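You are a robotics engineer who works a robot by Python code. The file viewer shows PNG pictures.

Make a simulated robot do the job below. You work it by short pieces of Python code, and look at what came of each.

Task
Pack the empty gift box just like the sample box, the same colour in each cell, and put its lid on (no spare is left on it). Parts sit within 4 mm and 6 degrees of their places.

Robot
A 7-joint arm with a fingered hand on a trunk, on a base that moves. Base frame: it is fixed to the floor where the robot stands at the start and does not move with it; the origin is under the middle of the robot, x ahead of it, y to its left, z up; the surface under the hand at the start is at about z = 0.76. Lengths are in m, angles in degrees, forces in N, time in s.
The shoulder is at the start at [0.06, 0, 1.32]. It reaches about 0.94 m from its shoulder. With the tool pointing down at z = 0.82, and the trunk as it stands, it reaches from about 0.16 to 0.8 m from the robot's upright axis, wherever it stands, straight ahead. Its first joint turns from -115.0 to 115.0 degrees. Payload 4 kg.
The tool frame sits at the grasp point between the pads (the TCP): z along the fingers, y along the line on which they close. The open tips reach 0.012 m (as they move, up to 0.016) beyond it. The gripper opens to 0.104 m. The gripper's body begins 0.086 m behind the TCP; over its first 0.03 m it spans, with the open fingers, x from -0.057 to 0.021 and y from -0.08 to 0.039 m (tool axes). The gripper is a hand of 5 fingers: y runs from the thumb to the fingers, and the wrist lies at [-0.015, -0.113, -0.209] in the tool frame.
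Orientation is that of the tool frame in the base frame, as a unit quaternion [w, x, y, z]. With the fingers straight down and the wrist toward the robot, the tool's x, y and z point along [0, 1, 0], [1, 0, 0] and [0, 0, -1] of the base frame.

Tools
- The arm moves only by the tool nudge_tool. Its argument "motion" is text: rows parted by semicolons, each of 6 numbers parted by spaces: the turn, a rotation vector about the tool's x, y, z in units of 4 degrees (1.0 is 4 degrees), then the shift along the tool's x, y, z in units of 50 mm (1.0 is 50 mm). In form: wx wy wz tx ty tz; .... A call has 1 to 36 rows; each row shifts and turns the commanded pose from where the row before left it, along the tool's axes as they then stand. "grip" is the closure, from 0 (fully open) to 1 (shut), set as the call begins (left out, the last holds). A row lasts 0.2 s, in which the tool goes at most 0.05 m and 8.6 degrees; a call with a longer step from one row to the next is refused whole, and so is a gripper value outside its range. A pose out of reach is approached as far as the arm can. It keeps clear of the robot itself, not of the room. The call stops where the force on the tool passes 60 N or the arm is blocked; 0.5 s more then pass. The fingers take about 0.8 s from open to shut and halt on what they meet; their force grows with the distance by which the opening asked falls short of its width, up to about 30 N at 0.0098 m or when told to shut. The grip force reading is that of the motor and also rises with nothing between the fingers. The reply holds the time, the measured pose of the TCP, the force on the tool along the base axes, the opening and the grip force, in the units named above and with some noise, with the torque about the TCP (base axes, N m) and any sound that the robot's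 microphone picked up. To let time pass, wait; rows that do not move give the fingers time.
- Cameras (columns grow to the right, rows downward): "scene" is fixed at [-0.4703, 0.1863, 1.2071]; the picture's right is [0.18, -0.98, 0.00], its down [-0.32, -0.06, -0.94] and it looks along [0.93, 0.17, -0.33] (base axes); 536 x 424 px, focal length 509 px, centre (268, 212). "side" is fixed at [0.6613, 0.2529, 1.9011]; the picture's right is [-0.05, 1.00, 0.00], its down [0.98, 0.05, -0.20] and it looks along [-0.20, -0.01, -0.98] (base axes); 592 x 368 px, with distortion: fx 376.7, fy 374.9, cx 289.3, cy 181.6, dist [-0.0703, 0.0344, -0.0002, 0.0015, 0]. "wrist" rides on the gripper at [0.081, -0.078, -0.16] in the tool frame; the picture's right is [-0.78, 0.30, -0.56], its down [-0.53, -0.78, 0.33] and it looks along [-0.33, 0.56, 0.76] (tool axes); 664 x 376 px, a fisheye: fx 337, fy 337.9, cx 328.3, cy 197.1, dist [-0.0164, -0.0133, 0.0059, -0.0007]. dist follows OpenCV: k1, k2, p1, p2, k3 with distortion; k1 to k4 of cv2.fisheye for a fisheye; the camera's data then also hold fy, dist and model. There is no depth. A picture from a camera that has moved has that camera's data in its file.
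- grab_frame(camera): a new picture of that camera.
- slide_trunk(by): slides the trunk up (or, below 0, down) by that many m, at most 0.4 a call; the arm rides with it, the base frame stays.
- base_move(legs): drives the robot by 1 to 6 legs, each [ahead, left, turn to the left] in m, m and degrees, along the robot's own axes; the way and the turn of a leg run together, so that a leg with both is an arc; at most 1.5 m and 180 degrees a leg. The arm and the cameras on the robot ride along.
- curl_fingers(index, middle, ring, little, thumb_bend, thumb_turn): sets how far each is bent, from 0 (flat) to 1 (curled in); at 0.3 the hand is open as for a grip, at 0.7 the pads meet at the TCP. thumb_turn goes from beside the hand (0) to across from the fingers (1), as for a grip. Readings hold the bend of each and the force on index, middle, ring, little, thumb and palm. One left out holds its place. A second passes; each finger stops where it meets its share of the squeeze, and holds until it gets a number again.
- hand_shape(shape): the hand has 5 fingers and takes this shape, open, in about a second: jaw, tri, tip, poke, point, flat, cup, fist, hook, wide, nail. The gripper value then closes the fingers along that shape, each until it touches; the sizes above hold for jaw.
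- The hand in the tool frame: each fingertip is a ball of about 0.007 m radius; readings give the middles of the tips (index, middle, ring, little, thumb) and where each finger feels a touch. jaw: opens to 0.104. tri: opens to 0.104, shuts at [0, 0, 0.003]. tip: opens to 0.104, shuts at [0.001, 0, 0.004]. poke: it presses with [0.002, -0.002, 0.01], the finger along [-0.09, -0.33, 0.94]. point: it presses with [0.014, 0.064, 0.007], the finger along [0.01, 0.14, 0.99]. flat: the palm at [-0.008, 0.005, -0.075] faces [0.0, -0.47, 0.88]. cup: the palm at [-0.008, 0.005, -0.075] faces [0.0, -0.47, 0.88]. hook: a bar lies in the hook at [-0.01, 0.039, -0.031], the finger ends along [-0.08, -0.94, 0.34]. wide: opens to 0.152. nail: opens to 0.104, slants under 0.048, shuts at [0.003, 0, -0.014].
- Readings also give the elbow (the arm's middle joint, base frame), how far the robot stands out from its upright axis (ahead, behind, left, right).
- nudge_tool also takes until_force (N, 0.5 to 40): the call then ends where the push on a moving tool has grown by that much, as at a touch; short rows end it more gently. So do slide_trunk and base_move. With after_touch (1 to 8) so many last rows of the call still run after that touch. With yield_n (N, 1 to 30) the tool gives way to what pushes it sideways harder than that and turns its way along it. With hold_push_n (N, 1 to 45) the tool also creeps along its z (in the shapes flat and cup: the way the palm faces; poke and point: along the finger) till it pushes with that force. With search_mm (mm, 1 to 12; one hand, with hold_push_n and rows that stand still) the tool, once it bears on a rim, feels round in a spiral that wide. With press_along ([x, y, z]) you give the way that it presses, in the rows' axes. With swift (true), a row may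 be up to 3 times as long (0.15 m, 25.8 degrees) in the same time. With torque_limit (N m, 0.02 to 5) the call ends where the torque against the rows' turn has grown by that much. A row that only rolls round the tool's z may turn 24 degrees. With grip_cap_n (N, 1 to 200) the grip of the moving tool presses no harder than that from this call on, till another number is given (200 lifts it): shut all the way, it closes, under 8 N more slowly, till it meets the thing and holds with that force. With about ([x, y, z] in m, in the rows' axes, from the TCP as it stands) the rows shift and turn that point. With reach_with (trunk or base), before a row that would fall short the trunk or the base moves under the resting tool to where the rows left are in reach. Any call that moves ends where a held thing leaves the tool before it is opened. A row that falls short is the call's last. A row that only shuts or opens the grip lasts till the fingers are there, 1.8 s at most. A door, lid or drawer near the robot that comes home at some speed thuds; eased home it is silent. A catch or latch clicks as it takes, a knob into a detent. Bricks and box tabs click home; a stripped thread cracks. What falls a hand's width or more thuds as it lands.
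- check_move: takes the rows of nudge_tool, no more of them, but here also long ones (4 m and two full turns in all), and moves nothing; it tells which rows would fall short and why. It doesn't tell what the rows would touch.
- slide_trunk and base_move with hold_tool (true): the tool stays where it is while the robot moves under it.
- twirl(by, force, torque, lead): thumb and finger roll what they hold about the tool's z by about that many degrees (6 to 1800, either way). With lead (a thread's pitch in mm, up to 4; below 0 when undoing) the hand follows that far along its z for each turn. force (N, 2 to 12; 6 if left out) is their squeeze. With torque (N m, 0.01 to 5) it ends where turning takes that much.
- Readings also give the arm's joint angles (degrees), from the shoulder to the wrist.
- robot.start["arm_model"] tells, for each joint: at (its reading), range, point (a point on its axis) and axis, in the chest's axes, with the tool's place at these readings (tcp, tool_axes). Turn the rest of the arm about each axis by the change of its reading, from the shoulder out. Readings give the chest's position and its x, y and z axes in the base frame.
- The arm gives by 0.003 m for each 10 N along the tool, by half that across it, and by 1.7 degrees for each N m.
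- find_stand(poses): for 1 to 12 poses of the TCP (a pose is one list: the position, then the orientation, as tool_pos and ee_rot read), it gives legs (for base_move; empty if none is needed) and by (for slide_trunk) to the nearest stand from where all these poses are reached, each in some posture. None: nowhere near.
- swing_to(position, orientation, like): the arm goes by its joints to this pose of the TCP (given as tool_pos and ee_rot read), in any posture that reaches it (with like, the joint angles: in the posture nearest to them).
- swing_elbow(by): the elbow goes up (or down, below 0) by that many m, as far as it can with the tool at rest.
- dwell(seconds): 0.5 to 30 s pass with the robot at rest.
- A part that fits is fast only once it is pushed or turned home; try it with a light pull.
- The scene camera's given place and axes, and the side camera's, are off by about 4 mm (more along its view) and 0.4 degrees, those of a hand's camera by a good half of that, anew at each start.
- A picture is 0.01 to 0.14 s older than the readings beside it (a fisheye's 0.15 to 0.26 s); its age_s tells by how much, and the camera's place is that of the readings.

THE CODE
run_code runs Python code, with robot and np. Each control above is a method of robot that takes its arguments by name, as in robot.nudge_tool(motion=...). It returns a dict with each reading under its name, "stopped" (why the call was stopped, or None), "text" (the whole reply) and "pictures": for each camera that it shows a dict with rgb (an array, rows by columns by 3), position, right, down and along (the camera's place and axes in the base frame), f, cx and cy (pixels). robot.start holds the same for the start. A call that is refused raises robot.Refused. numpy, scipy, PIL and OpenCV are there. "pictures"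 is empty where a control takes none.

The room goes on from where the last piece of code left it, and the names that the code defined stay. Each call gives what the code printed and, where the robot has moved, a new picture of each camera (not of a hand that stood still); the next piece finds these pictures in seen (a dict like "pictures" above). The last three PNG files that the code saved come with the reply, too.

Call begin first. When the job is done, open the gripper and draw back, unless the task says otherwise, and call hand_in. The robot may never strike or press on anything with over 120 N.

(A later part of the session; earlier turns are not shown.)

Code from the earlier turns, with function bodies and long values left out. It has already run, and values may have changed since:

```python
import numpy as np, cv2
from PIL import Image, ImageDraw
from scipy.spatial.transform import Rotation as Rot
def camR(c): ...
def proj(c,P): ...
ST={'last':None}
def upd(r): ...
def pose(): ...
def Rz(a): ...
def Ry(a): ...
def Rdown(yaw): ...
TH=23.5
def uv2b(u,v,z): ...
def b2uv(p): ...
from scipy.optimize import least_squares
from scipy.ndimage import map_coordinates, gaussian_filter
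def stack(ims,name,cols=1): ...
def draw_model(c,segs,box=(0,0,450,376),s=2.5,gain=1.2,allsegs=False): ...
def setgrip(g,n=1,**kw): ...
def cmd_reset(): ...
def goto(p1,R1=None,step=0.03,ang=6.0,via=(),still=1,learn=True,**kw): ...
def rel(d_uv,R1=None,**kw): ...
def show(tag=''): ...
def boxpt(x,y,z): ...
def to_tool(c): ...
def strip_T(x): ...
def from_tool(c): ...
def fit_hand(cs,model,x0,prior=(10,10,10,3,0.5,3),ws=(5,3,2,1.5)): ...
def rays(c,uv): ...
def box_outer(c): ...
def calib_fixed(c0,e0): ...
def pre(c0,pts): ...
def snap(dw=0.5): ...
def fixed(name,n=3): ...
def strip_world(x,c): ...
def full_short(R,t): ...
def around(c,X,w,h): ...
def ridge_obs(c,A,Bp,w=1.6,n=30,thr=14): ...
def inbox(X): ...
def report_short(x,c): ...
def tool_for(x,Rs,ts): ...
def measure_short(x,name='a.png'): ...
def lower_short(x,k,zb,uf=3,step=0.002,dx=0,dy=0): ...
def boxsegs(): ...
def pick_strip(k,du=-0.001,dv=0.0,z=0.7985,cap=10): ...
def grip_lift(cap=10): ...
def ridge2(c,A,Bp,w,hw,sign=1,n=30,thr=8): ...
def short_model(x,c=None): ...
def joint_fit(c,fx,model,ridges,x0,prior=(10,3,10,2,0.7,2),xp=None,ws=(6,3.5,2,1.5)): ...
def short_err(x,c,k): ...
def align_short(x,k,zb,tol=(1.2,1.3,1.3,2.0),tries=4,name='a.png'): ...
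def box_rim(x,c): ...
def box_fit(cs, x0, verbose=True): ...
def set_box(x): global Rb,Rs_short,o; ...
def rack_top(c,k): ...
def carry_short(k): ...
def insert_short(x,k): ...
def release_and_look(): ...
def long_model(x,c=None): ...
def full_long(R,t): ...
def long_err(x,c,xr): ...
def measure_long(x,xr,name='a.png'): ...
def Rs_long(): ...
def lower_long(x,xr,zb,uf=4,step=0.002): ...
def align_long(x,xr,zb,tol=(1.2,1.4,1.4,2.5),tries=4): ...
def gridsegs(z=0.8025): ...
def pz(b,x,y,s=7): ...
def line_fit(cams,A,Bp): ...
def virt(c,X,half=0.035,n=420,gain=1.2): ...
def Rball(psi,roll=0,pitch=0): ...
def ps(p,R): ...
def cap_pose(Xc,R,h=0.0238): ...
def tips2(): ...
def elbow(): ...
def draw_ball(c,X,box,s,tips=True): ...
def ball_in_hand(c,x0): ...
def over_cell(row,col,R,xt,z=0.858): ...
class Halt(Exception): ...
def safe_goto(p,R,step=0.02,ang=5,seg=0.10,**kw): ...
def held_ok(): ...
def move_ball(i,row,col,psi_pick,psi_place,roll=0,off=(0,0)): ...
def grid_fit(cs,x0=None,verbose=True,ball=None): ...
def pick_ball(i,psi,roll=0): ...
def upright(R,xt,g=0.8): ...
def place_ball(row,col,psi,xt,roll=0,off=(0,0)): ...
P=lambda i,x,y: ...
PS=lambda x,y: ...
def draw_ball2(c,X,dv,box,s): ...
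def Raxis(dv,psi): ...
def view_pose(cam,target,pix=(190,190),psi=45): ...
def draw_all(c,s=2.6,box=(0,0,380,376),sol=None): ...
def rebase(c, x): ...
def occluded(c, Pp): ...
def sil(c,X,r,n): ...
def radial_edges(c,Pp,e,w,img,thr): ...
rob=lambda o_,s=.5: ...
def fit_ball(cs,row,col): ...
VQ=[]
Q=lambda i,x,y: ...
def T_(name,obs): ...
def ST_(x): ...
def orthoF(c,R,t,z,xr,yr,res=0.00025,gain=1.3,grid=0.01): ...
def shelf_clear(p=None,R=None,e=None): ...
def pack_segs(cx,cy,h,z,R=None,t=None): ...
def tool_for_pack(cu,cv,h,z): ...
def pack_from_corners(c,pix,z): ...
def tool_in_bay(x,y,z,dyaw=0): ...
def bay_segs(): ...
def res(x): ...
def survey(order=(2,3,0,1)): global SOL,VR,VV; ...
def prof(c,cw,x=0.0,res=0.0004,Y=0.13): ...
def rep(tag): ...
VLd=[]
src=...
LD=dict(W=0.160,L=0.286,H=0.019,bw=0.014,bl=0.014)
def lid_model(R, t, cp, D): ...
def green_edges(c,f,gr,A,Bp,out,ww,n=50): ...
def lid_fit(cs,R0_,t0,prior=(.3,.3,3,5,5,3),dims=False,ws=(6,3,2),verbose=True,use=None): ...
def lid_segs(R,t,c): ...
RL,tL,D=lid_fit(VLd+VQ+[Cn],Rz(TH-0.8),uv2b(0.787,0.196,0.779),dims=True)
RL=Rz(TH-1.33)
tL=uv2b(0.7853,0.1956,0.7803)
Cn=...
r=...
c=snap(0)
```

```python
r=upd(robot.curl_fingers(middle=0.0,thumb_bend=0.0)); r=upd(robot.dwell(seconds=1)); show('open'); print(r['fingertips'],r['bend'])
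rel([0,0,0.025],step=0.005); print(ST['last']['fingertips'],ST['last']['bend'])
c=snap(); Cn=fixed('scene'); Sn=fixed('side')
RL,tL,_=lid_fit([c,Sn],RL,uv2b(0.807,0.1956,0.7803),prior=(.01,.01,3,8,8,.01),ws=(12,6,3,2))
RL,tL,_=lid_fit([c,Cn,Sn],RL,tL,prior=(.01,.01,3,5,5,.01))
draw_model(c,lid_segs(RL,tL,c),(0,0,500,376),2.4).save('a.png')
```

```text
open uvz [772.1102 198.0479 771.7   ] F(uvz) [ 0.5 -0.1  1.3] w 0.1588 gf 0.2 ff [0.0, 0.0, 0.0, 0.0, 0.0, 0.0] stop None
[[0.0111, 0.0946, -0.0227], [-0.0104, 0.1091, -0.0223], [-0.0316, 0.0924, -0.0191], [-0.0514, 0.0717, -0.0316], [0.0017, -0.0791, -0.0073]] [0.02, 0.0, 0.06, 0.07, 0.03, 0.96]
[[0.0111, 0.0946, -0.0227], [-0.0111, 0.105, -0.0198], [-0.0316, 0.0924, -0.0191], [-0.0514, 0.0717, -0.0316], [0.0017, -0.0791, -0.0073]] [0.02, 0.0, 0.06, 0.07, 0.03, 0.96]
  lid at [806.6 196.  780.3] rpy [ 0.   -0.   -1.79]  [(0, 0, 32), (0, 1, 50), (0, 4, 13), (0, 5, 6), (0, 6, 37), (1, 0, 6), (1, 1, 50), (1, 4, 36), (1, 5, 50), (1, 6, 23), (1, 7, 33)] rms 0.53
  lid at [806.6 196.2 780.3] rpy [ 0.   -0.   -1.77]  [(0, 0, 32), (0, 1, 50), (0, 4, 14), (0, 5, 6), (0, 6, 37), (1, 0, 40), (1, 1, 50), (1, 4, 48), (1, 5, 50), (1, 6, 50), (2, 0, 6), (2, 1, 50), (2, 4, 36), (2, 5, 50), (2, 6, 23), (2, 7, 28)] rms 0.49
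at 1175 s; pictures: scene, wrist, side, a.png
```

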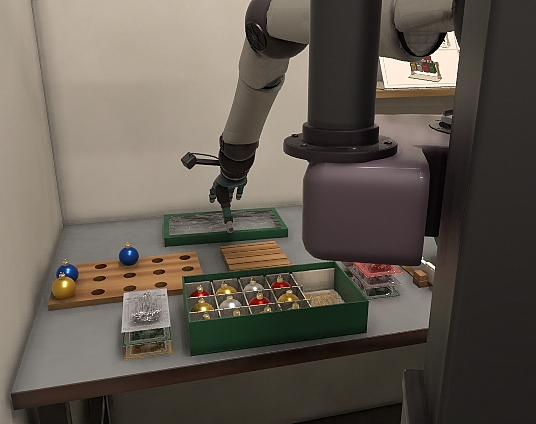

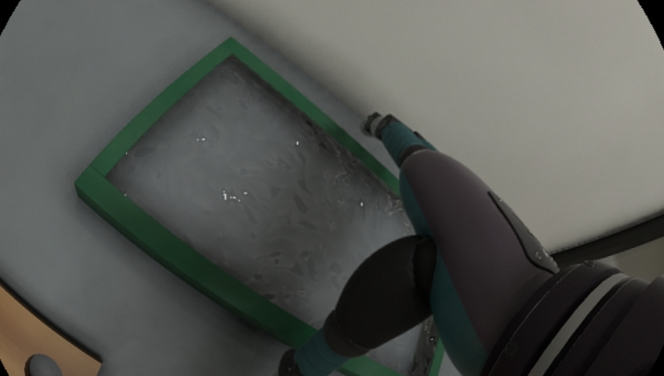

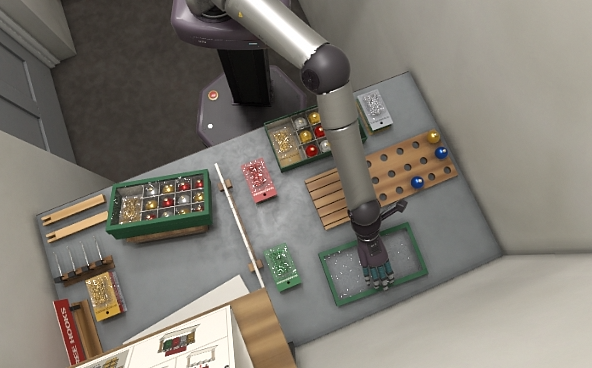

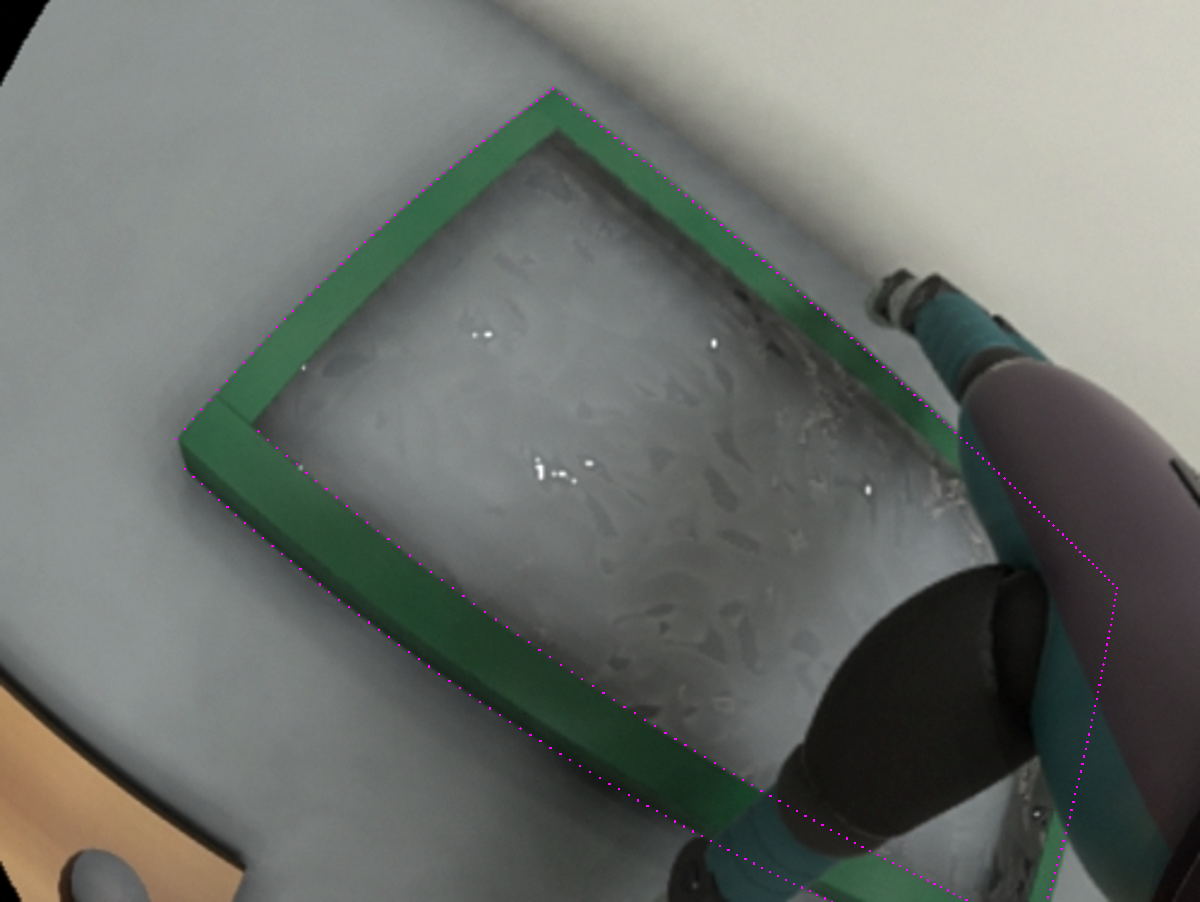

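```python
def lid_grip_pose(RL,tL,zt=-0.0125,gap=0.0005):
    r=ST['last']; th=np.array(r['fingertips'][4]); a=np.radians(35)
    cth=np.array([0.002,th[1]+0.007/np.cos(a)+(th[2]-zt)*np.tan(a),zt]); yaw=np.degrees(np.arctan2(RL[1,0],RL[0,0]))-TH
    R=Rball(yaw+4.6); return tL+RL@np.array([-LD['W']/2-gap,0,0])-R@cth,R
PG,RG=lid_grip_pose(RL,tL); print(b2uv(PG))
goto(PG+Rz(TH)@np.array([-0.002,0,0.022]),RG,step=0.006)
r=goto(PG+Rz(TH)@np.array([-0.002,0,0]),RG,step=0.002,until_force=2.2,still=1); show('down')
r=goto(PG,RG,step=0.001,still=2); show(); print(r['fingertips'])
for b in (0.06,0.12,0.2):
    r=upd(robot.curl_fingers(middle=b)); r=upd(robot.dwell(seconds=0.6)); show(b); print(r['fingertips'][1],r['fingertips'][4],r['bend'],b2uv(r['mean force']).round(1))
    if r['finger forces'][4]>2.5: break
```

```text
[0.7928 0.2    0.7678]
down uvz [791.883  200.1367 767.7   ] F(uvz) [-1.2 -0.2  1. ] w 0.1592 gf 0.3 ff [0.0, 0.1, 0.3, 0.1, 0.1, 0.0] stop None
    touch: [-, -, [-0.0318, 0.0917, -0.0137], -, -]
 uvz [791.9349 200.0051 767.4   ] F(uvz) [0.4 0.6 0. ] w 0.1571 gf 0.2 ff [0.0, 0.0, 0.0, 0.0, 0.1, 0.0] stop None
[[0.0111, 0.0946, -0.0227], [-0.0111, 0.105, -0.0198], [-0.0323, 0.0946, -0.0208], [-0.0514, 0.0717, -0.0316], [0.0067, -0.076, -0.0052]]
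0.06 uvz [794.2475 200.3081 768.7   ] F(uvz) [-0.  -0.1  2.1] w 0.1586 gf 1.0 ff [0.0, 1.1, 0.0, 0.0, 0.3, 0.0] stop None
    touch: [-, [-0.0117, 0.0955, -0.0121], -, -, [0.0042, -0.0644, -0.0143]]
[-0.0127, 0.1027, -0.0141] [0.0055, -0.0779, -0.0076] [0.02, 0.03, 0.0, 0.07, 0.07, 0.96] [0.2 0.3 1.7]
0.12 uvz [794.0521 200.6111 769.1   ] F(uvz) [0.5 0.2 2.4] w 0.1596 gf 1.8 ff [0.1, 2.4, 0.1, 0.0, 2.0, 0.0] stop None
    touch: [-, [-0.0111, 0.0945, -0.0114], -, -, [-0.0011, -0.0662, -0.0129]]
[-0.0107, 0.0999, -0.0131] [-0.0006, -0.0785, -0.0078] [0.02, 0.05, 0.0, 0.07, 0.06, 1.0] [-0.3  0.5  2.2]
0.2 uvz [794.2874 200.3998 769.    ] F(uvz) [ 0.9 -0.3  1.5] w 0.1611 gf 1.7 ff [0.0, 2.5, 0.1, 0.0, 1.2, 0.0] stop None
    touch: [-, [-0.0111, 0.0929, -0.0116], -, -, [-0.0042, -0.0679, -0.0128]]
[-0.0104, 0.0993, -0.0117] [-0.0054, -0.0815, -0.0099] [0.02, 0.06, 0.0, 0.07, 0.0, 1.0] [0.9 0.1 2.2]
at 1186 s; pictures: scene, wrist, side
```

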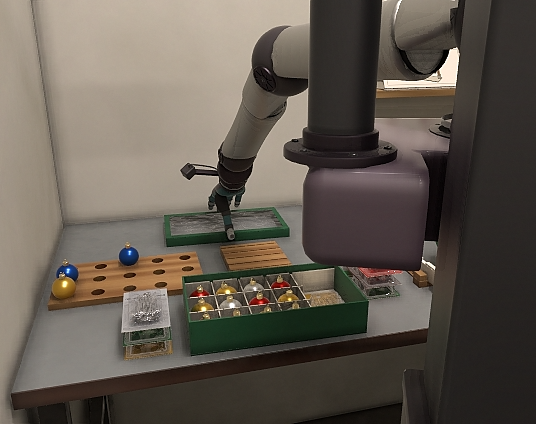

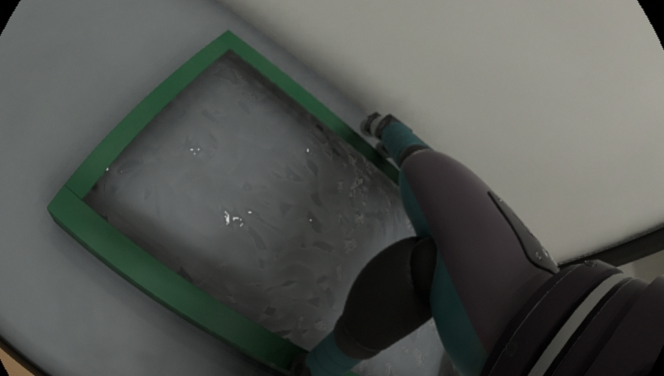

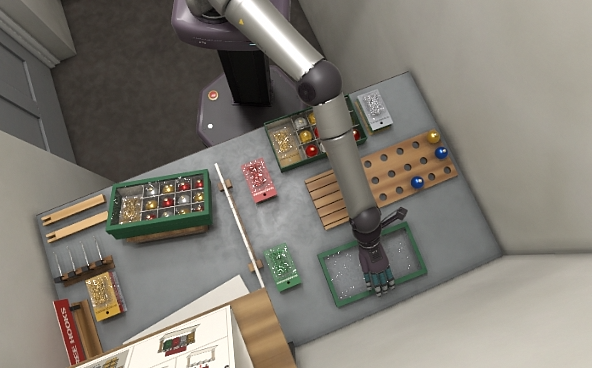

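```python
cmd_reset()
for k in range(4):
    r=rel([0,0,0.002],step=0.001,still=3,learn=False); show(k); print(r['fingertips'][1],r['fingertips'][4],r['bend'],b2uv(r.get('mean force',[0,0,0])).round(1))
    if r['stopped']: break
c=snap(); Cn=fixed('scene')
Rl_,tl_,_=lid_fit([c,Cn],RL,tL+[0,0,0.003],prior=(3,3,3,5,5,5))
Image.fromarray(Cn['rgb']).crop((150,180,310,270)).resize((1280,720),Image.BICUBIC).save('a.png')
```

```text
0 uvz [792.525  199.8576 770.4   ] F(uvz) [ 0.2 -0.7  2. ] w 0.1602 gf 2.6 ff [0.1, 2.9, 0.0, 0.0, 2.9, 0.0] stop None
    touch: [-, [-0.0114, 0.092, -0.0107], -, -, [-0.0094, -0.0692, -0.0116]]
[-0.0121, 0.0971, -0.0117] [-0.0097, -0.0798, -0.0103] [0.02, 0.07, 0.0, 0.07, 0.0, 1.0] [0.2 0.3 1.7]
1 uvz [793.0832 198.6335 772.    ] F(uvz) [-0.3  0.3  0.2] w 0.1601 gf 1.9 ff [0.0, 1.7, 0.0, 0.0, 1.6, 0.0] stop None
    touch: [-, [-0.0119, 0.0913, -0.0089], -, -, [-0.0094, -0.0695, -0.01]]
[-0.0116, 0.0957, -0.0105] [-0.0106, -0.0788, -0.0094] [0.02, 0.07, 0.0, 0.07, 0.0, 1.0] [0.4 0.  0.8]
2 uvz [792.7841 199.1997 775.    ] F(uvz) [-0.3  0.1  3.5] w 0.1556 gf 3.0 ff [0.1, 2.4, 0.0, 0.0, 3.2, 0.0] stop None
    touch: [-, [-0.0118, 0.093, -0.0042], -, -, [-0.0127, -0.0665, -0.0061]]
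[-0.0122, 0.0959, -0.0097] [-0.0135, -0.0743, -0.0067] [0.02, 0.08, 0.0, 0.07, 0.09, 1.0] [-0.   0.1  1.6]
STOPPED: stopped in row 5: the held thing left the tool; the commanded pose is now the measured one
3 uvz [793.9404 199.3512 778.    ] F(uvz) [0.4 0.4 2.6] w 0.156 gf 0.6 ff [0.1, 2.1, 0.0, 0.0, 0.1, 0.1] stop stopped in row 5: the held thing left the tool; the commanded pose is now the measured one
    touch: [-, [-0.0133, 0.0931, -0.0027], -, -, -]
    stopped in row 5: the held thing left the tool; the commanded pose is now the measured one
[-0.0123, 0.0933, -0.0094] [-0.011, -0.0753, -0.0072] [0.02, 0.09, 0.0, 0.07, 0.06, 1.0] [ 0.1 -0.   2.7]
  lid at [808.2 194.7 780.9] rpy [-0.46 -0.47  0.24]  [(0, 0, 23), (0, 6, 14), (1, 0, 38), (1, 1, 47), (1, 3, 44), (1, 4, 49), (1, 5, 50), (1, 6, 47)] rms 0.36
at 1192 s; pictures: scene, wrist, side, a.png
```

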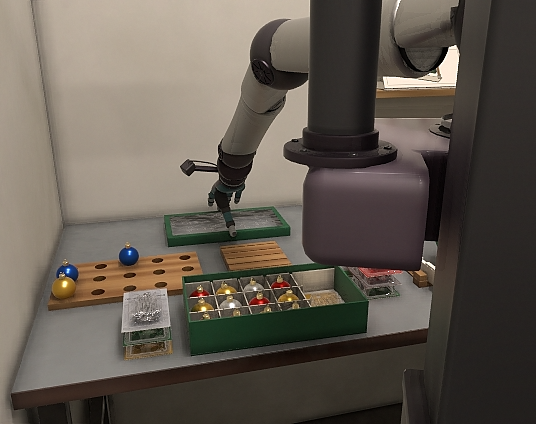

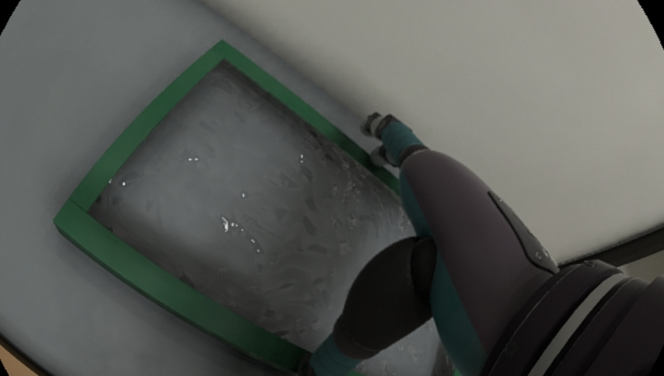

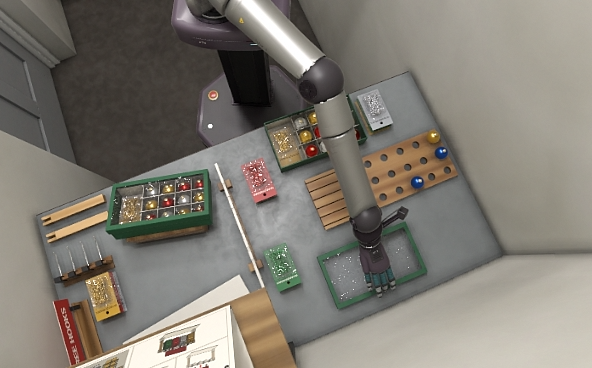

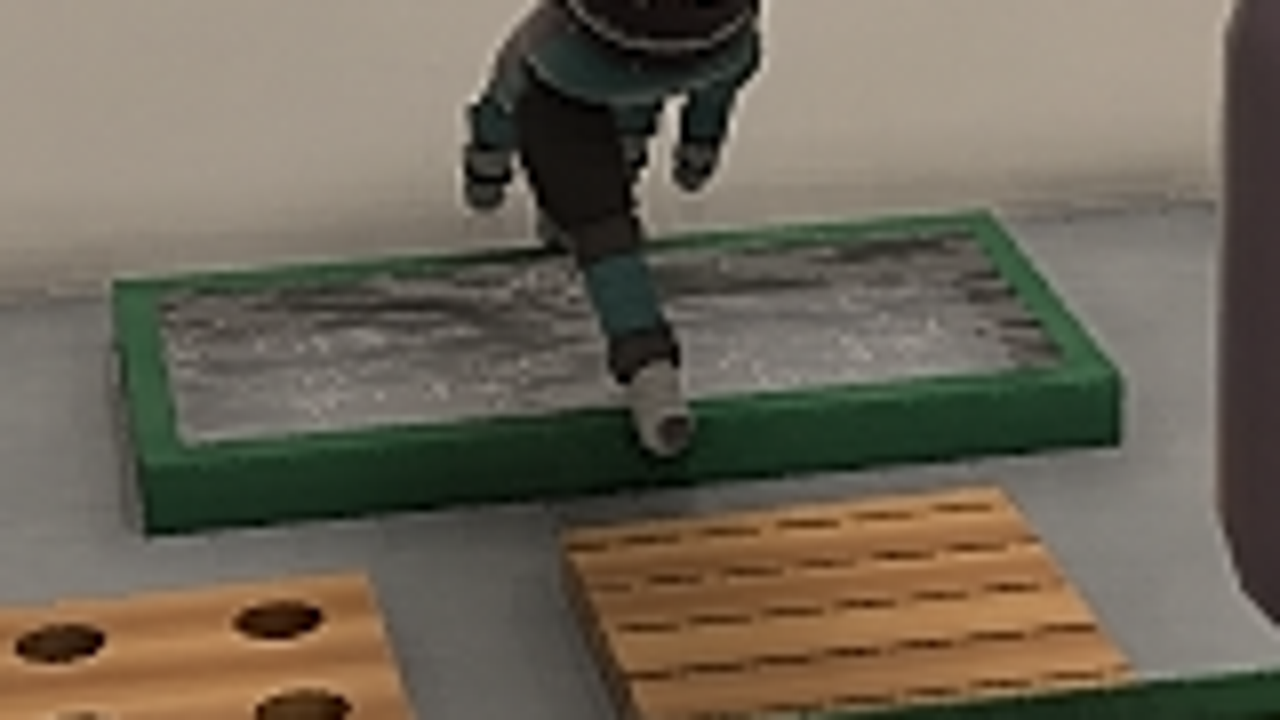

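```python
r=upd(robot.curl_fingers(middle=0.0)); rel([0,0,0.05],step=0.01)
upd(robot.hand_shape(shape='tri')); setgrip(0.1,3); print(ST['last']['fingertips'])
try:
    safe_goto(uv2b(0.70,0.10,0.85),Rball(0),ang=4); safe_goto(uv2b(0.585,0.045,0.84),Rball(0),ang=4); safe_goto(uv2b(0.585,0.045,0.785),Rball(0),step=0.008); elbow()
    r=upd(robot.dwell(seconds=1.5)); F0=b2uv(r['mean force']); print('F0',F0)
    r=rel([0,0,-0.02],step=0.001,until_force=6,still=0); show('touch'); 
    r=upd(robot.dwell(seconds=1.0)); print(b2uv(r['mean force'])-F0, r['finger forces'])
    for k in range(6):
        r=rel([0,-0.004,0],step=0.002,still=3,learn=False); F=b2uv(r['mean force'])-F0; print(k,F.round(2),'ratio %.2f'%(np.hypot(F[0],F[1])/F[2]),r['finger forces'],b2uv(pose()[0]).round(4))
    r=upd(robot.dwell(seconds=2.0)); F=b2uv(r['mean force'])-F0; print(F.round(2),r['fingertips']); show()
    rel([0,0,0.03],step=0.005); cmd_reset()
except Halt as e: print('HALT',e)
```

```text
[[0.009, 0.0543, 0.0037], [-0.0085, 0.0544, 0.0039], [-0.0242, -0.0064, -0.055], [-0.0371, -0.008, -0.062], [-0.0004, -0.0552, 0.0031]]
  elbow [ 0.401 -0.017  1.336] [-17.3, 71.8, 8.7, 97.6, 10.0, -26.8, -16.7]
F0 [ 0.1009 -0.0439  0.01  ]
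STOPPED: stopped in row 19: the force on the tool changed by as much as was asked; the commanded pose now lies on the row's line, as far along as the tool got
touch uvz [585.3948  44.2439 770.8   ] F(uvz) [-0.6 -1.1  2.3] w 0.0933 gf 0.0 ff [0.0, 2.8, 0.0, 0.0, 0.1, 0.1] stop stopped in row 19: the force on the tool changed by as much as was asked; the commanded pose now lies on the row's line, as far along as the tool got
    touch: [-, [-0.011, 0.0561, 0.0125], -, -, -]
[-1.0371  0.0475  2.67  ] [0.0, 2.4, 0.1, 0.1, 0.0, 0.0]
0 [-0.21  1.3   3.23] ratio 0.41 [0.0, 3.2, 0.0, 0.0, 0.0, 0.0] [0.5843 0.0409 0.772 ]
1 [0.07 1.32 3.46] ratio 0.38 [0.1, 2.9, 0.1, 0.1, 0.0, 0.0] [0.5845 0.0367 0.7721]
2 [-0.99  1.13  3.6 ] ratio 0.42 [0.1, 3.9, 0.0, 0.0, 0.0, 0.0] [0.5846 0.0336 0.7723]
3 [-0.07  0.78  2.95] ratio 0.27 [0.1, 2.7, 0.0, 0.0, 0.0, 0.0] [0.5843 0.0288 0.7721]
4 [0.07 1.53 3.3 ] ratio 0.46 [0.1, 2.7, 0.0, 0.0, 0.1, 0.0] [0.5851 0.0237 0.772 ]
5 [-0.07  0.69  2.52] ratio 0.27 [0.0, 2.3, 0.1, 0.1, 0.1, 0.0] [0.5836 0.0211 0.7724]
[-0.56  0.7   3.25] [[0.009, 0.0543, 0.0037], [-0.0083, 0.0547, 0.0034], [-0.0242, -0.0064, -0.055], [-0.0371, -0.008, -0.062], [-0.0004, -0.0552, 0.0031]]
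 uvz [583.3408  20.7112 772.7   ] F(uvz) [-1.3  1.3  4.1] w 0.0932 gf 0.0 ff [0.0, 3.5, 0.1, 0.0, 0.0, 0.0] stop None
    touch: [-, [-0.0113, 0.0543, 0.0116], -, -, -]
at 1221 s; pictures: scene, wrist, side
```

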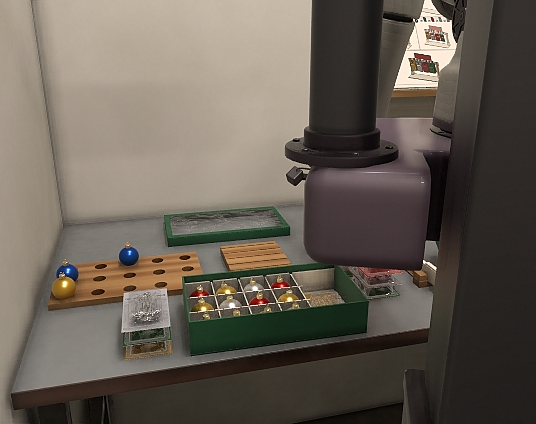

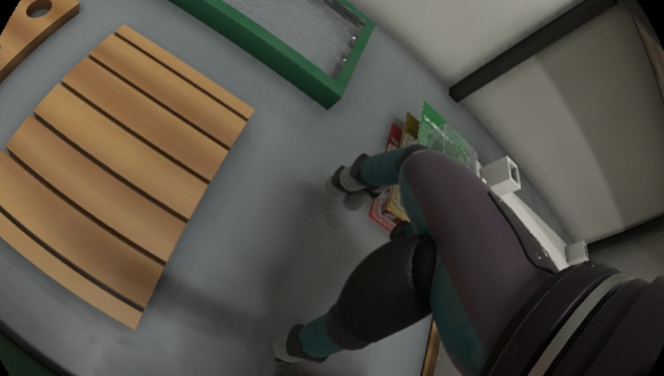

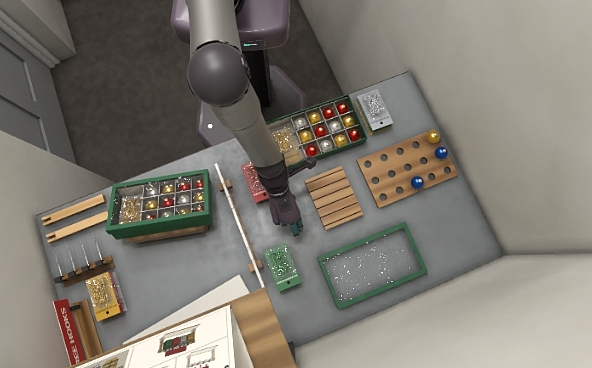

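```python
rel([0.04,0.02,0.03],step=0.01)
r=upd(robot.curl_fingers(index=0,middle=0,ring=0,little=0,thumb_bend=0.05,thumb_turn=1.0)); r=upd(robot.dwell(seconds=1.5)); print(r['fingertips'],r['bend']); F0=b2uv(r['mean force'])
# thumb to the free strip between rack and red packs; fingers hang high over the free table
Rt=Rball(10,0,0); Rt=Rz(TH+10)@Ry(-8)@Rz(-TH-10)@Rt
tips=np.array(r['fingertips']); Pt=uv2b(0.55,0.045,0.78)-Rt@tips[4]; print(b2uv(Pt),[b2uv(Pt+Rt@t).round(3) for t in tips])
safe_goto(Pt+[0,0,0.04],Rt,step=0.01); safe_goto(Pt,Rt,step=0.006)
r=rel([0,0,-0.02],step=0.001,until_force=6,still=0); show('touch')
for k in range(7):
    r=rel([0.004,0,0],step=0.002,still=3,learn=False); F=b2uv(r['mean force'])-F0; print(k,F.round(2),'ratio %.2f'%(np.hypot(F[0],F[1])/F[2]),r['finger forces'],b2uv(pose()[0]).round(4),r['fingertips'][4])
show(); r=upd(robot.dwell(seconds=2.0)); F=b2uv(r['mean force'])-F0; print(F.round(2),r['fingertips'][4])
rel([0,0,0.04],step=0.005); cmd_reset()
```

```text
[[0.0077, 0.0561, 0.0044], [-0.0117, 0.0927, -0.0104], [-0.0263, 0.0021, -0.0304], [-0.0375, -0.0021, -0.0403], [0.0024, -0.077, -0.0068]] [0.32, 0.1, 0.8, 0.83, 0.07, 0.96]
[0.6264 0.056  0.784 ] [array([0.68 , 0.073, 0.787]), array([0.717, 0.06 , 0.807]), array([0.629, 0.03 , 0.814]), array([0.625, 0.018, 0.824]), array([0.55 , 0.045, 0.78 ])]
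STOPPED: stopped in row 18: the force on the tool changed by as much as was asked; the commanded pose now lies on the row's line, as far along as the tool got
touch uvz [628.2622  55.8099 770.    ] F(uvz) [-1.  -1.3  1.3] w 0.1138 gf 0.9 ff [0.0, 0.1, 0.0, 0.1, 2.4, 0.1] stop stopped in row 18: the force on the tool changed by as much as was asked; the commanded pose now lies on the row's line, as far along as the tool got
    touch: [-, -, -, -, [0.0052, -0.0759, 0.0011]]
0 [-1.32 -0.52  2.37] ratio 0.60 [0.0, 0.1, 0.1, 0.0, 2.1, 0.0] [0.6308 0.0554 0.7692] [0.0062, -0.0758, -0.0061]
1 [-1.07 -0.35  2.5 ] ratio 0.45 [0.1, 0.1, 0.1, 0.0, 2.6, 0.1] [0.635  0.0557 0.7701] [0.0071, -0.0757, -0.0067]
2 [-1.01 -0.36  2.25] ratio 0.47 [0.0, 0.0, 0.0, 0.0, 2.3, 0.1] [0.64   0.0565 0.7705] [0.0071, -0.0757, -0.0067]
3 [-1.18  0.12  2.07] ratio 0.57 [0.0, 0.0, 0.0, 0.1, 1.8, 0.1] [0.6434 0.0553 0.7712] [0.0071, -0.0757, -0.0067]
4 [-0.79 -0.92  3.26] ratio 0.37 [0.0, 0.0, 0.0, 0.0, 2.1, 0.1] [0.6478 0.0551 0.7718] [0.0099, -0.0761, -0.0055]
5 [-1.08 -0.81  2.5 ] ratio 0.54 [0.1, 0.0, 0.0, 0.0, 1.4, 0.0] [0.6518 0.0554 0.7709] [0.0144, -0.0749, -0.0048]
6 [-0.9  -1.    2.72] ratio 0.50 [0.0, 0.0, 0.1, 0.0, 2.5, 0.1] [0.6544 0.0539 0.7716] [0.019, -0.0741, -0.0051]
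 uvz [654.3827  53.9392 771.6   ] F(uvz) [-0.1 -0.9  2.8] w 0.1137 gf 1.3 ff [0.0, 0.0, 0.1, 0.0, 2.5, 0.1] stop None
    touch: [-, -, -, -, [0.0186, -0.0744, 0.0007]]
[-0.33 -0.53  1.91] [0.0271, -0.0766, -0.0079]
at 1250 s; pictures: scene, wrist, side
```

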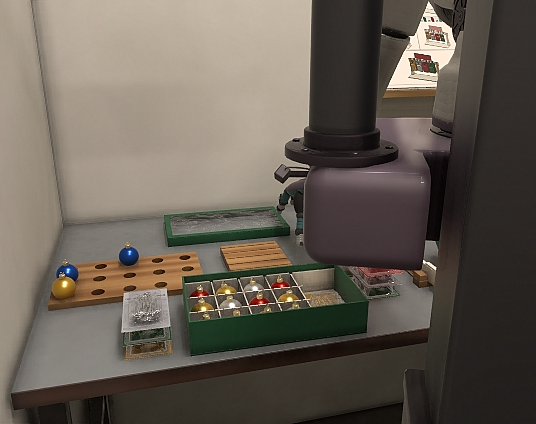

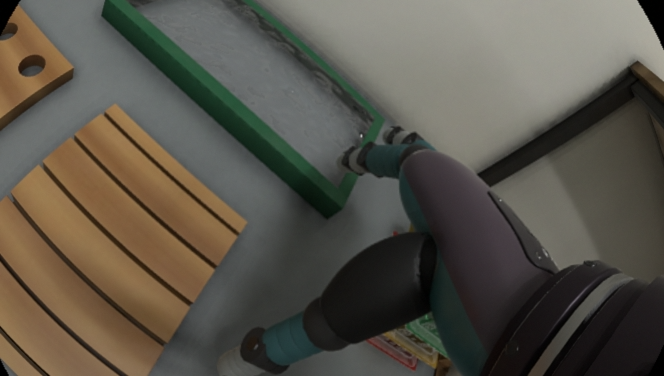

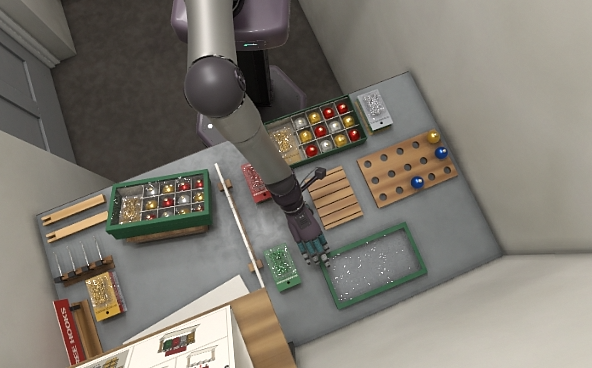

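```python
upd(robot.hand_shape(shape='jaw')); setgrip(0.5,4); rel([-0.03,0.08,0.12],step=0.015); show(); r=ST['last']
AM=robot.start['arm_model']; AP=np.array(AM['point']); AX=np.array(AM['axis']); AX/=np.linalg.norm(AX,axis=1)[:,None]; AQ=np.array(AM['at']); ARG=np.array(AM['range'])
def fk(q,chest,head=0.2):
    R=np.eye(3); t=np.zeros(3); pts_=[]
    for i in range(7):
        pts_.append(R@AP[i]+t); Ri=Rot.from_rotvec(AX[i]*np.radians(q[i]-AQ[i])).as_matrix(); t=t+R@(AP[i]-Ri@AP[i]); R=R@Ri
    Hh=Rz(head-0.2); return chest+Hh@(R@np.array(AM['tcp'])+t),Hh@R@np.array(AM['tool_axes']).T,[chest+Hh@k for k in pts_]
p,R,pp_=fk(r['joint angles'],np.array(r['chest position'])); print(p,r['tool_pos'],np.degrees(Rot.from_matrix(R.T@pose()[1]).magnitude()),pp_[3],r['elbow'])
def Rscoop(p,roll=0,yaw=0): return Rz(TH+yaw)@Ry(-p)@Rdown(180)@Ry(roll)
print([b2uv(k).round(2) for k in Rscoop(35).T],[b2uv(k).round(2) for k in Rscoop(35,20).T])
def ik(p,R,chest,q0,head=0.2,w3=0.002):
    def res(q):
        pf,Rf,_=fk(q,chest,head); return np.r_[(pf-p)*1000,np.degrees(Rot.from_matrix(Rf.T@R).as_rotvec())*5,w3*(q[2]-q0[2])*10]
    s=least_squares(res,np.clip(q0,ARG[:,0]+3,ARG[:,1]-3),bounds=(ARG[:,0]+2,ARG[:,1]-2)); return s.x,np.linalg.norm(s.fun[:6])
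for name,ch,poses in [('pick',uv2b(0.15,0.06,1.27),[(uv2b(0.79,0.196,0.78),Rscoop(35,20)),(uv2b(0.79,0.196,0.81),Rscoop(35,-30)),(uv2b(0.82,0.196,0.86),Rscoop(55)),(uv2b(0.72,0.196,0.87),Rscoop(85))]),
   ('place',uv2b(-0.1,-0.08,1.30),[(uv2b(0.45,0.19,0.88),Rscoop(85)),(uv2b(0.32,0.18,0.86),Rscoop(85)),(uv2b(0.27,0.18,0.83),Rscoop(70))]),
   ('place2',uv2b(-0.2,0.03,1.30),[(uv2b(0.45,0.19,0.88),Rscoop(85)),(uv2b(0.32,0.18,0.86),Rscoop(85)),(uv2b(0.27,0.18,0.83),Rscoop(70))])]:
  for q0 in ([-40,75,0,70,0,-30,150],[-40,75,0,70,0,-30,-150],[-40,75,0,70,150,30,0],[-40,75,0,70,-150,30,0]):
    print(name,q0)
    q=np.array(q0,float)
    for p,R in poses:
        q[2]=q0[2]; q,e=ik(p,R,ch,q); print('   ',q.round(0),'%.1f'%e)
```

```text
uvz [625.7522 135.304  931.9   ] F(uvz) [ 0.  -0.7 -0.4] w 0.0516 gf 0.0 ff [0.0, 0.1, 0.1, 0.0, 0.0, 0.0] stop None
[0.5189 0.3731 0.9345] [0.5199, 0.3736, 0.9319] 0.09611683594765424 [0.3054 0.1683 1.4399] [0.3016, 0.1662, 1.4391]
[array([-0., -1., -0.]), array([-0.82,  0.  , -0.57]), array([ 0.57, -0.  , -0.82])] [array([-0.2 , -0.94,  0.28]), array([-0.82,  0.  , -0.57]), array([ 0.54, -0.34, -0.77])]
pick [-40, 75, 0, 70, 0, -30, 150]
    [-74. 107. -71.  62.  90.  62. 170.] 80.6
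    [-30.  86.  -0.  54.  33.  48. 145.] 0.0
    [-59.  79. -28.  70.  49.  24. 170.] 0.0
    [-46.  77.   7. 100.  30. -48. 170.] 0.0
pick [-40, 75, 0, 70, 0, -30, -150]
    [ -47.   98.   -0.   30.  -15.   62. -137.] 0.0
    [  -0.  117.   92.   55.  -90.   69. -170.] 4.1
    [ -42.   75.    0.   70.  -18.   19. -145.] 0.0
    [ -62.   78.  -10.  100.   29.  -40. -170.] 0.0
pick [-40, 75, 0, 70, 150, 30, 0]
    [-46.  98.   3.  30. 162. -62.  44.] 0.0
    [-14.  91.  35.  54. 162. -46. -12.] 0.0
    [-42.  75.   0.  70. 162. -19.  35.] 0.0
    [-108.  113.  -61.  100.  162.   30.  123.] 0.0
pick [-40, 75, 0, 70, -150, 30, 0]
    [ -47.   98.    0.   30.  -15.   62. -137.] 0.0
    [  -0.  117.   92.   55.  -90.   69. -170.] 4.1
    [ -42.   75.    0.   70.  -18.   19. -145.] 0.0
    [ -62.   78.  -10.  100.   29.  -40. -170.] 0.0
place [-40, 75, 0, 70, 0, -30, 150]
    [-70.  82.   0.  85.  57. -39. 164.] 0.0
    [-68.  86.  16.  97.  52. -62. 170.] 0.0
    [-71.  82.  14. 101.  57. -46. 170.] 0.0
place [-40, 75, 0, 70, 0, -30, -150]
    [ -93.   88.  -29.   85.   62.  -18. -170.] 0.0
    [ -97.   85.  -13.   97.   65.  -36. -170.] 0.0
    [ -94.   81.   -8.  101.   60.  -26. -170.] 0.0
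place [-40, 75, 0, 70, 150, 30, 0]
    [-108.  101.  -51.   85.  162.    6.  113.] 0.0
    [-110.   89.  -26.   92.   97.  -21.  170.] 33.1
    [-71.  82.  14. 101.  57. -46. 170.] 0.0
place [-40, 75, 0, 70, -150, 30, 0]
    [ -70.   82.    0.   85. -123.   39.  -16.] 0.0
    [ -84.   83.    0.   97. -120.   48.    1.] 0.0
    [ -86.   81.    0.  101. -119.   33.    2.] 0.0
place2 [-40, 75, 0, 70, 0, -30, 150]
    [-50.  82.   0.  81.  36. -34. 167.] 0.0
    [-47.  85.  11. 100.  31. -57. 170.] 0.0
    [-49.  82.  10. 103.  35. -42. 170.] 0.0
place2 [-40, 75, 0, 70, 0, -30, -150]
    [ -64.   85.  -18.   81.   33.  -26. -170.] 0.0
    [ -66.   84.   -7.  100.   34.  -47. -170.] 0.0
    [ -64.   81.   -4.  103.   31.  -34. -170.] 0.0
place2 [-40, 75, 0, 70, 150, 30, 0]
    [-91. 105. -57.  81. 162.  20. 107.] 0.0
    [-110.  109.  -53.   98.  162.   24.  120.] 24.7
    [-104.   99.  -42.  103.  162.   27.  105.] 0.0
place2 [-40, 75, 0, 70, -150, 30, 0]
    [ -50.   82.    0.   81. -144.   34.  -13.] 0.0
    [ -59.   83.    0.  100. -146.   51.    2.] 0.0
    [ -60.   81.    0.  103. -147.   36.    4.] 0.0
at 1255 s; pictures: scene, wrist, side
```

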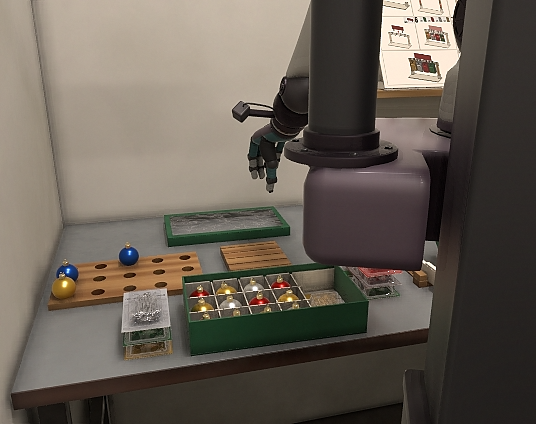

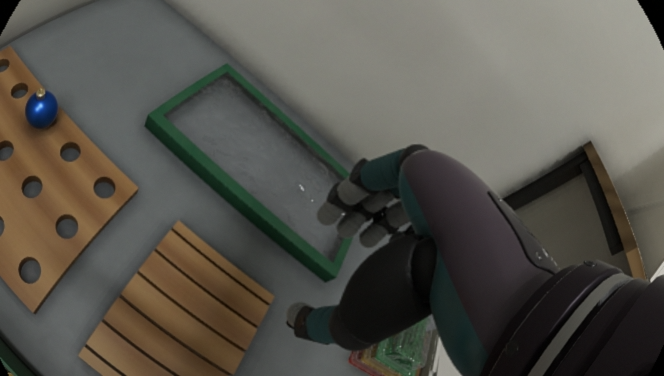

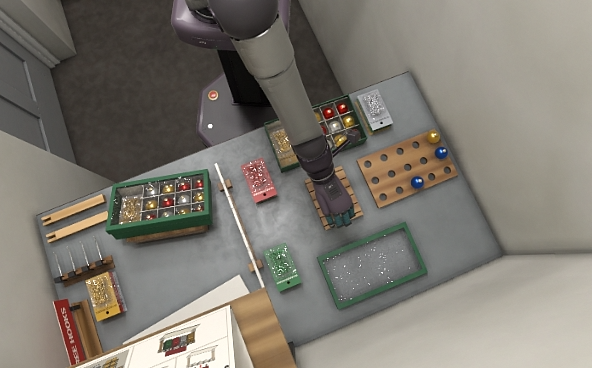

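```python
try:
    safe_goto(uv2b(0.48,0.25,0.98),Rball(45),ang=5); safe_goto(uv2b(0.36,0.34,1.0),Rball(88,-16),ang=5); elbow()
except Halt as e: print('HALT',e)
def prof2(x,res=0.0002):
    c=fixed('scene',4); p,R=pose(); ys=np.arange(-0.05,0.075,res); zs=np.arange(-0.09,0.025,res); Z,Yy=np.meshgrid(zs,ys,indexing='ij'); Pp=p+np.stack([np.full_like(Yy,x),Yy,Z],-1)@R.T
    q=proj(c,Pp).astype(np.float32); im=Image.fromarray(np.clip(cv2.remap(c['rgb'],q[...,0],q[...,1],cv2.INTER_CUBIC)*1.3,0,255).astype(np.uint8)); d=ImageDraw.Draw(im)
    for z in np.arange(-0.08,0.025,0.01):
        d.text((0,(z+.09)/res-5),'%.0f'%(z*1000),fill=(255,0,0))
        for y in np.arange(-0.04,0.075,0.01): a,b=(y+.05)/res,(z+.09)/res; d.ellipse([a-1,b-1,a+1,b+1],fill=(0,255,255))
    for y in np.arange(-0.04,0.075,0.01): d.text(((y+.05)/res-8,0),'%.0f'%(y*1000),fill=(255,0,0))
    for t in ST['last']['fingertips']: a,b=(t[1]+.05)/res,(t[2]+.09)/res; d.ellipse([a-3,b-3,a+3,b+3],outline=(255,0,255))
    return im
def curl(n=2,**kw):
    r=upd(robot.curl_fingers(**kw))
    if n: r=upd(robot.nudge_tool(motion='; '.join(['0 0 0 0 0 0']*n)))
    return r
ims=[]
for b,tb in [(0.5,0.3),(0.6,0.3),(0.7,0.3),(0.5,0.7),(0.45,0.85),(0.45,1.0)]:
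    r=curl(4,index=b,middle=b,ring=b,little=b,thumb_bend=tb,thumb_turn=1.0); print(b,tb,r['fingertips'],r['bend']); ims.append(prof2(0.005))
stack(ims,'a.png',3)
```

```text
elbow [0.263 0.067 1.513] [-37.6, 34.9, 29.8, 125.9, -19.7, -12.6, -38.6]
0.5 0.3 [[0.0062, 0.033, 0.0038], [-0.0105, 0.0328, 0.0038], [-0.0279, 0.0342, -0.0001], [-0.0426, 0.0358, -0.0114], [0.0012, -0.0589, 0.0019]] [0.5, 0.5, 0.5, 0.5, 0.34, 0.97]
0.6 0.3 [[0.0055, 0.02, 0.0035], [-0.0111, 0.021, 0.0034], [-0.0278, 0.0196, 0.0001], [-0.043, 0.0244, -0.0107], [-0.0003, -0.0597, 0.0023]] [0.6, 0.6, 0.6, 0.58, 0.34, 0.97]
0.7 0.3 [[0.006, 0.0069, 0.0031], [-0.0113, 0.0067, 0.004], [-0.0282, 0.0071, 0.0002], [-0.0429, 0.0097, -0.0125], [0.0001, -0.0602, 0.0013]] [0.7, 0.7, 0.7, 0.7, 0.34, 0.98]
0.5 0.7 [[0.0065, 0.0275, 0.0044], [-0.0112, 0.0321, 0.004], [-0.0267, 0.0311, 0.0], [-0.0428, 0.0343, -0.0137], [-0.0029, -0.0224, 0.0061]] [0.54, 0.51, 0.51, 0.5, 0.34, 1.0]
0.45 0.85 [[0.0058, 0.0391, 0.0035], [-0.0111, 0.0387, 0.0048], [-0.0277, 0.0404, -0.0002], [-0.0409, 0.0341, -0.0124], [0.0062, 0.0185, -0.011]] [0.45, 0.45, 0.45, 0.51, 0.86, 1.0]
0.45 1.0 [[0.006, 0.0404, 0.0042], [-0.0111, 0.0387, 0.0048], [-0.0277, 0.0404, -0.0002], [-0.0409, 0.0341, -0.0124], [0.0244, 0.0253, -0.0193]] [0.45, 0.45, 0.45, 0.51, 1.0, 0.53]
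at 1276 s; pictures: scene, wrist, side, a.png
```

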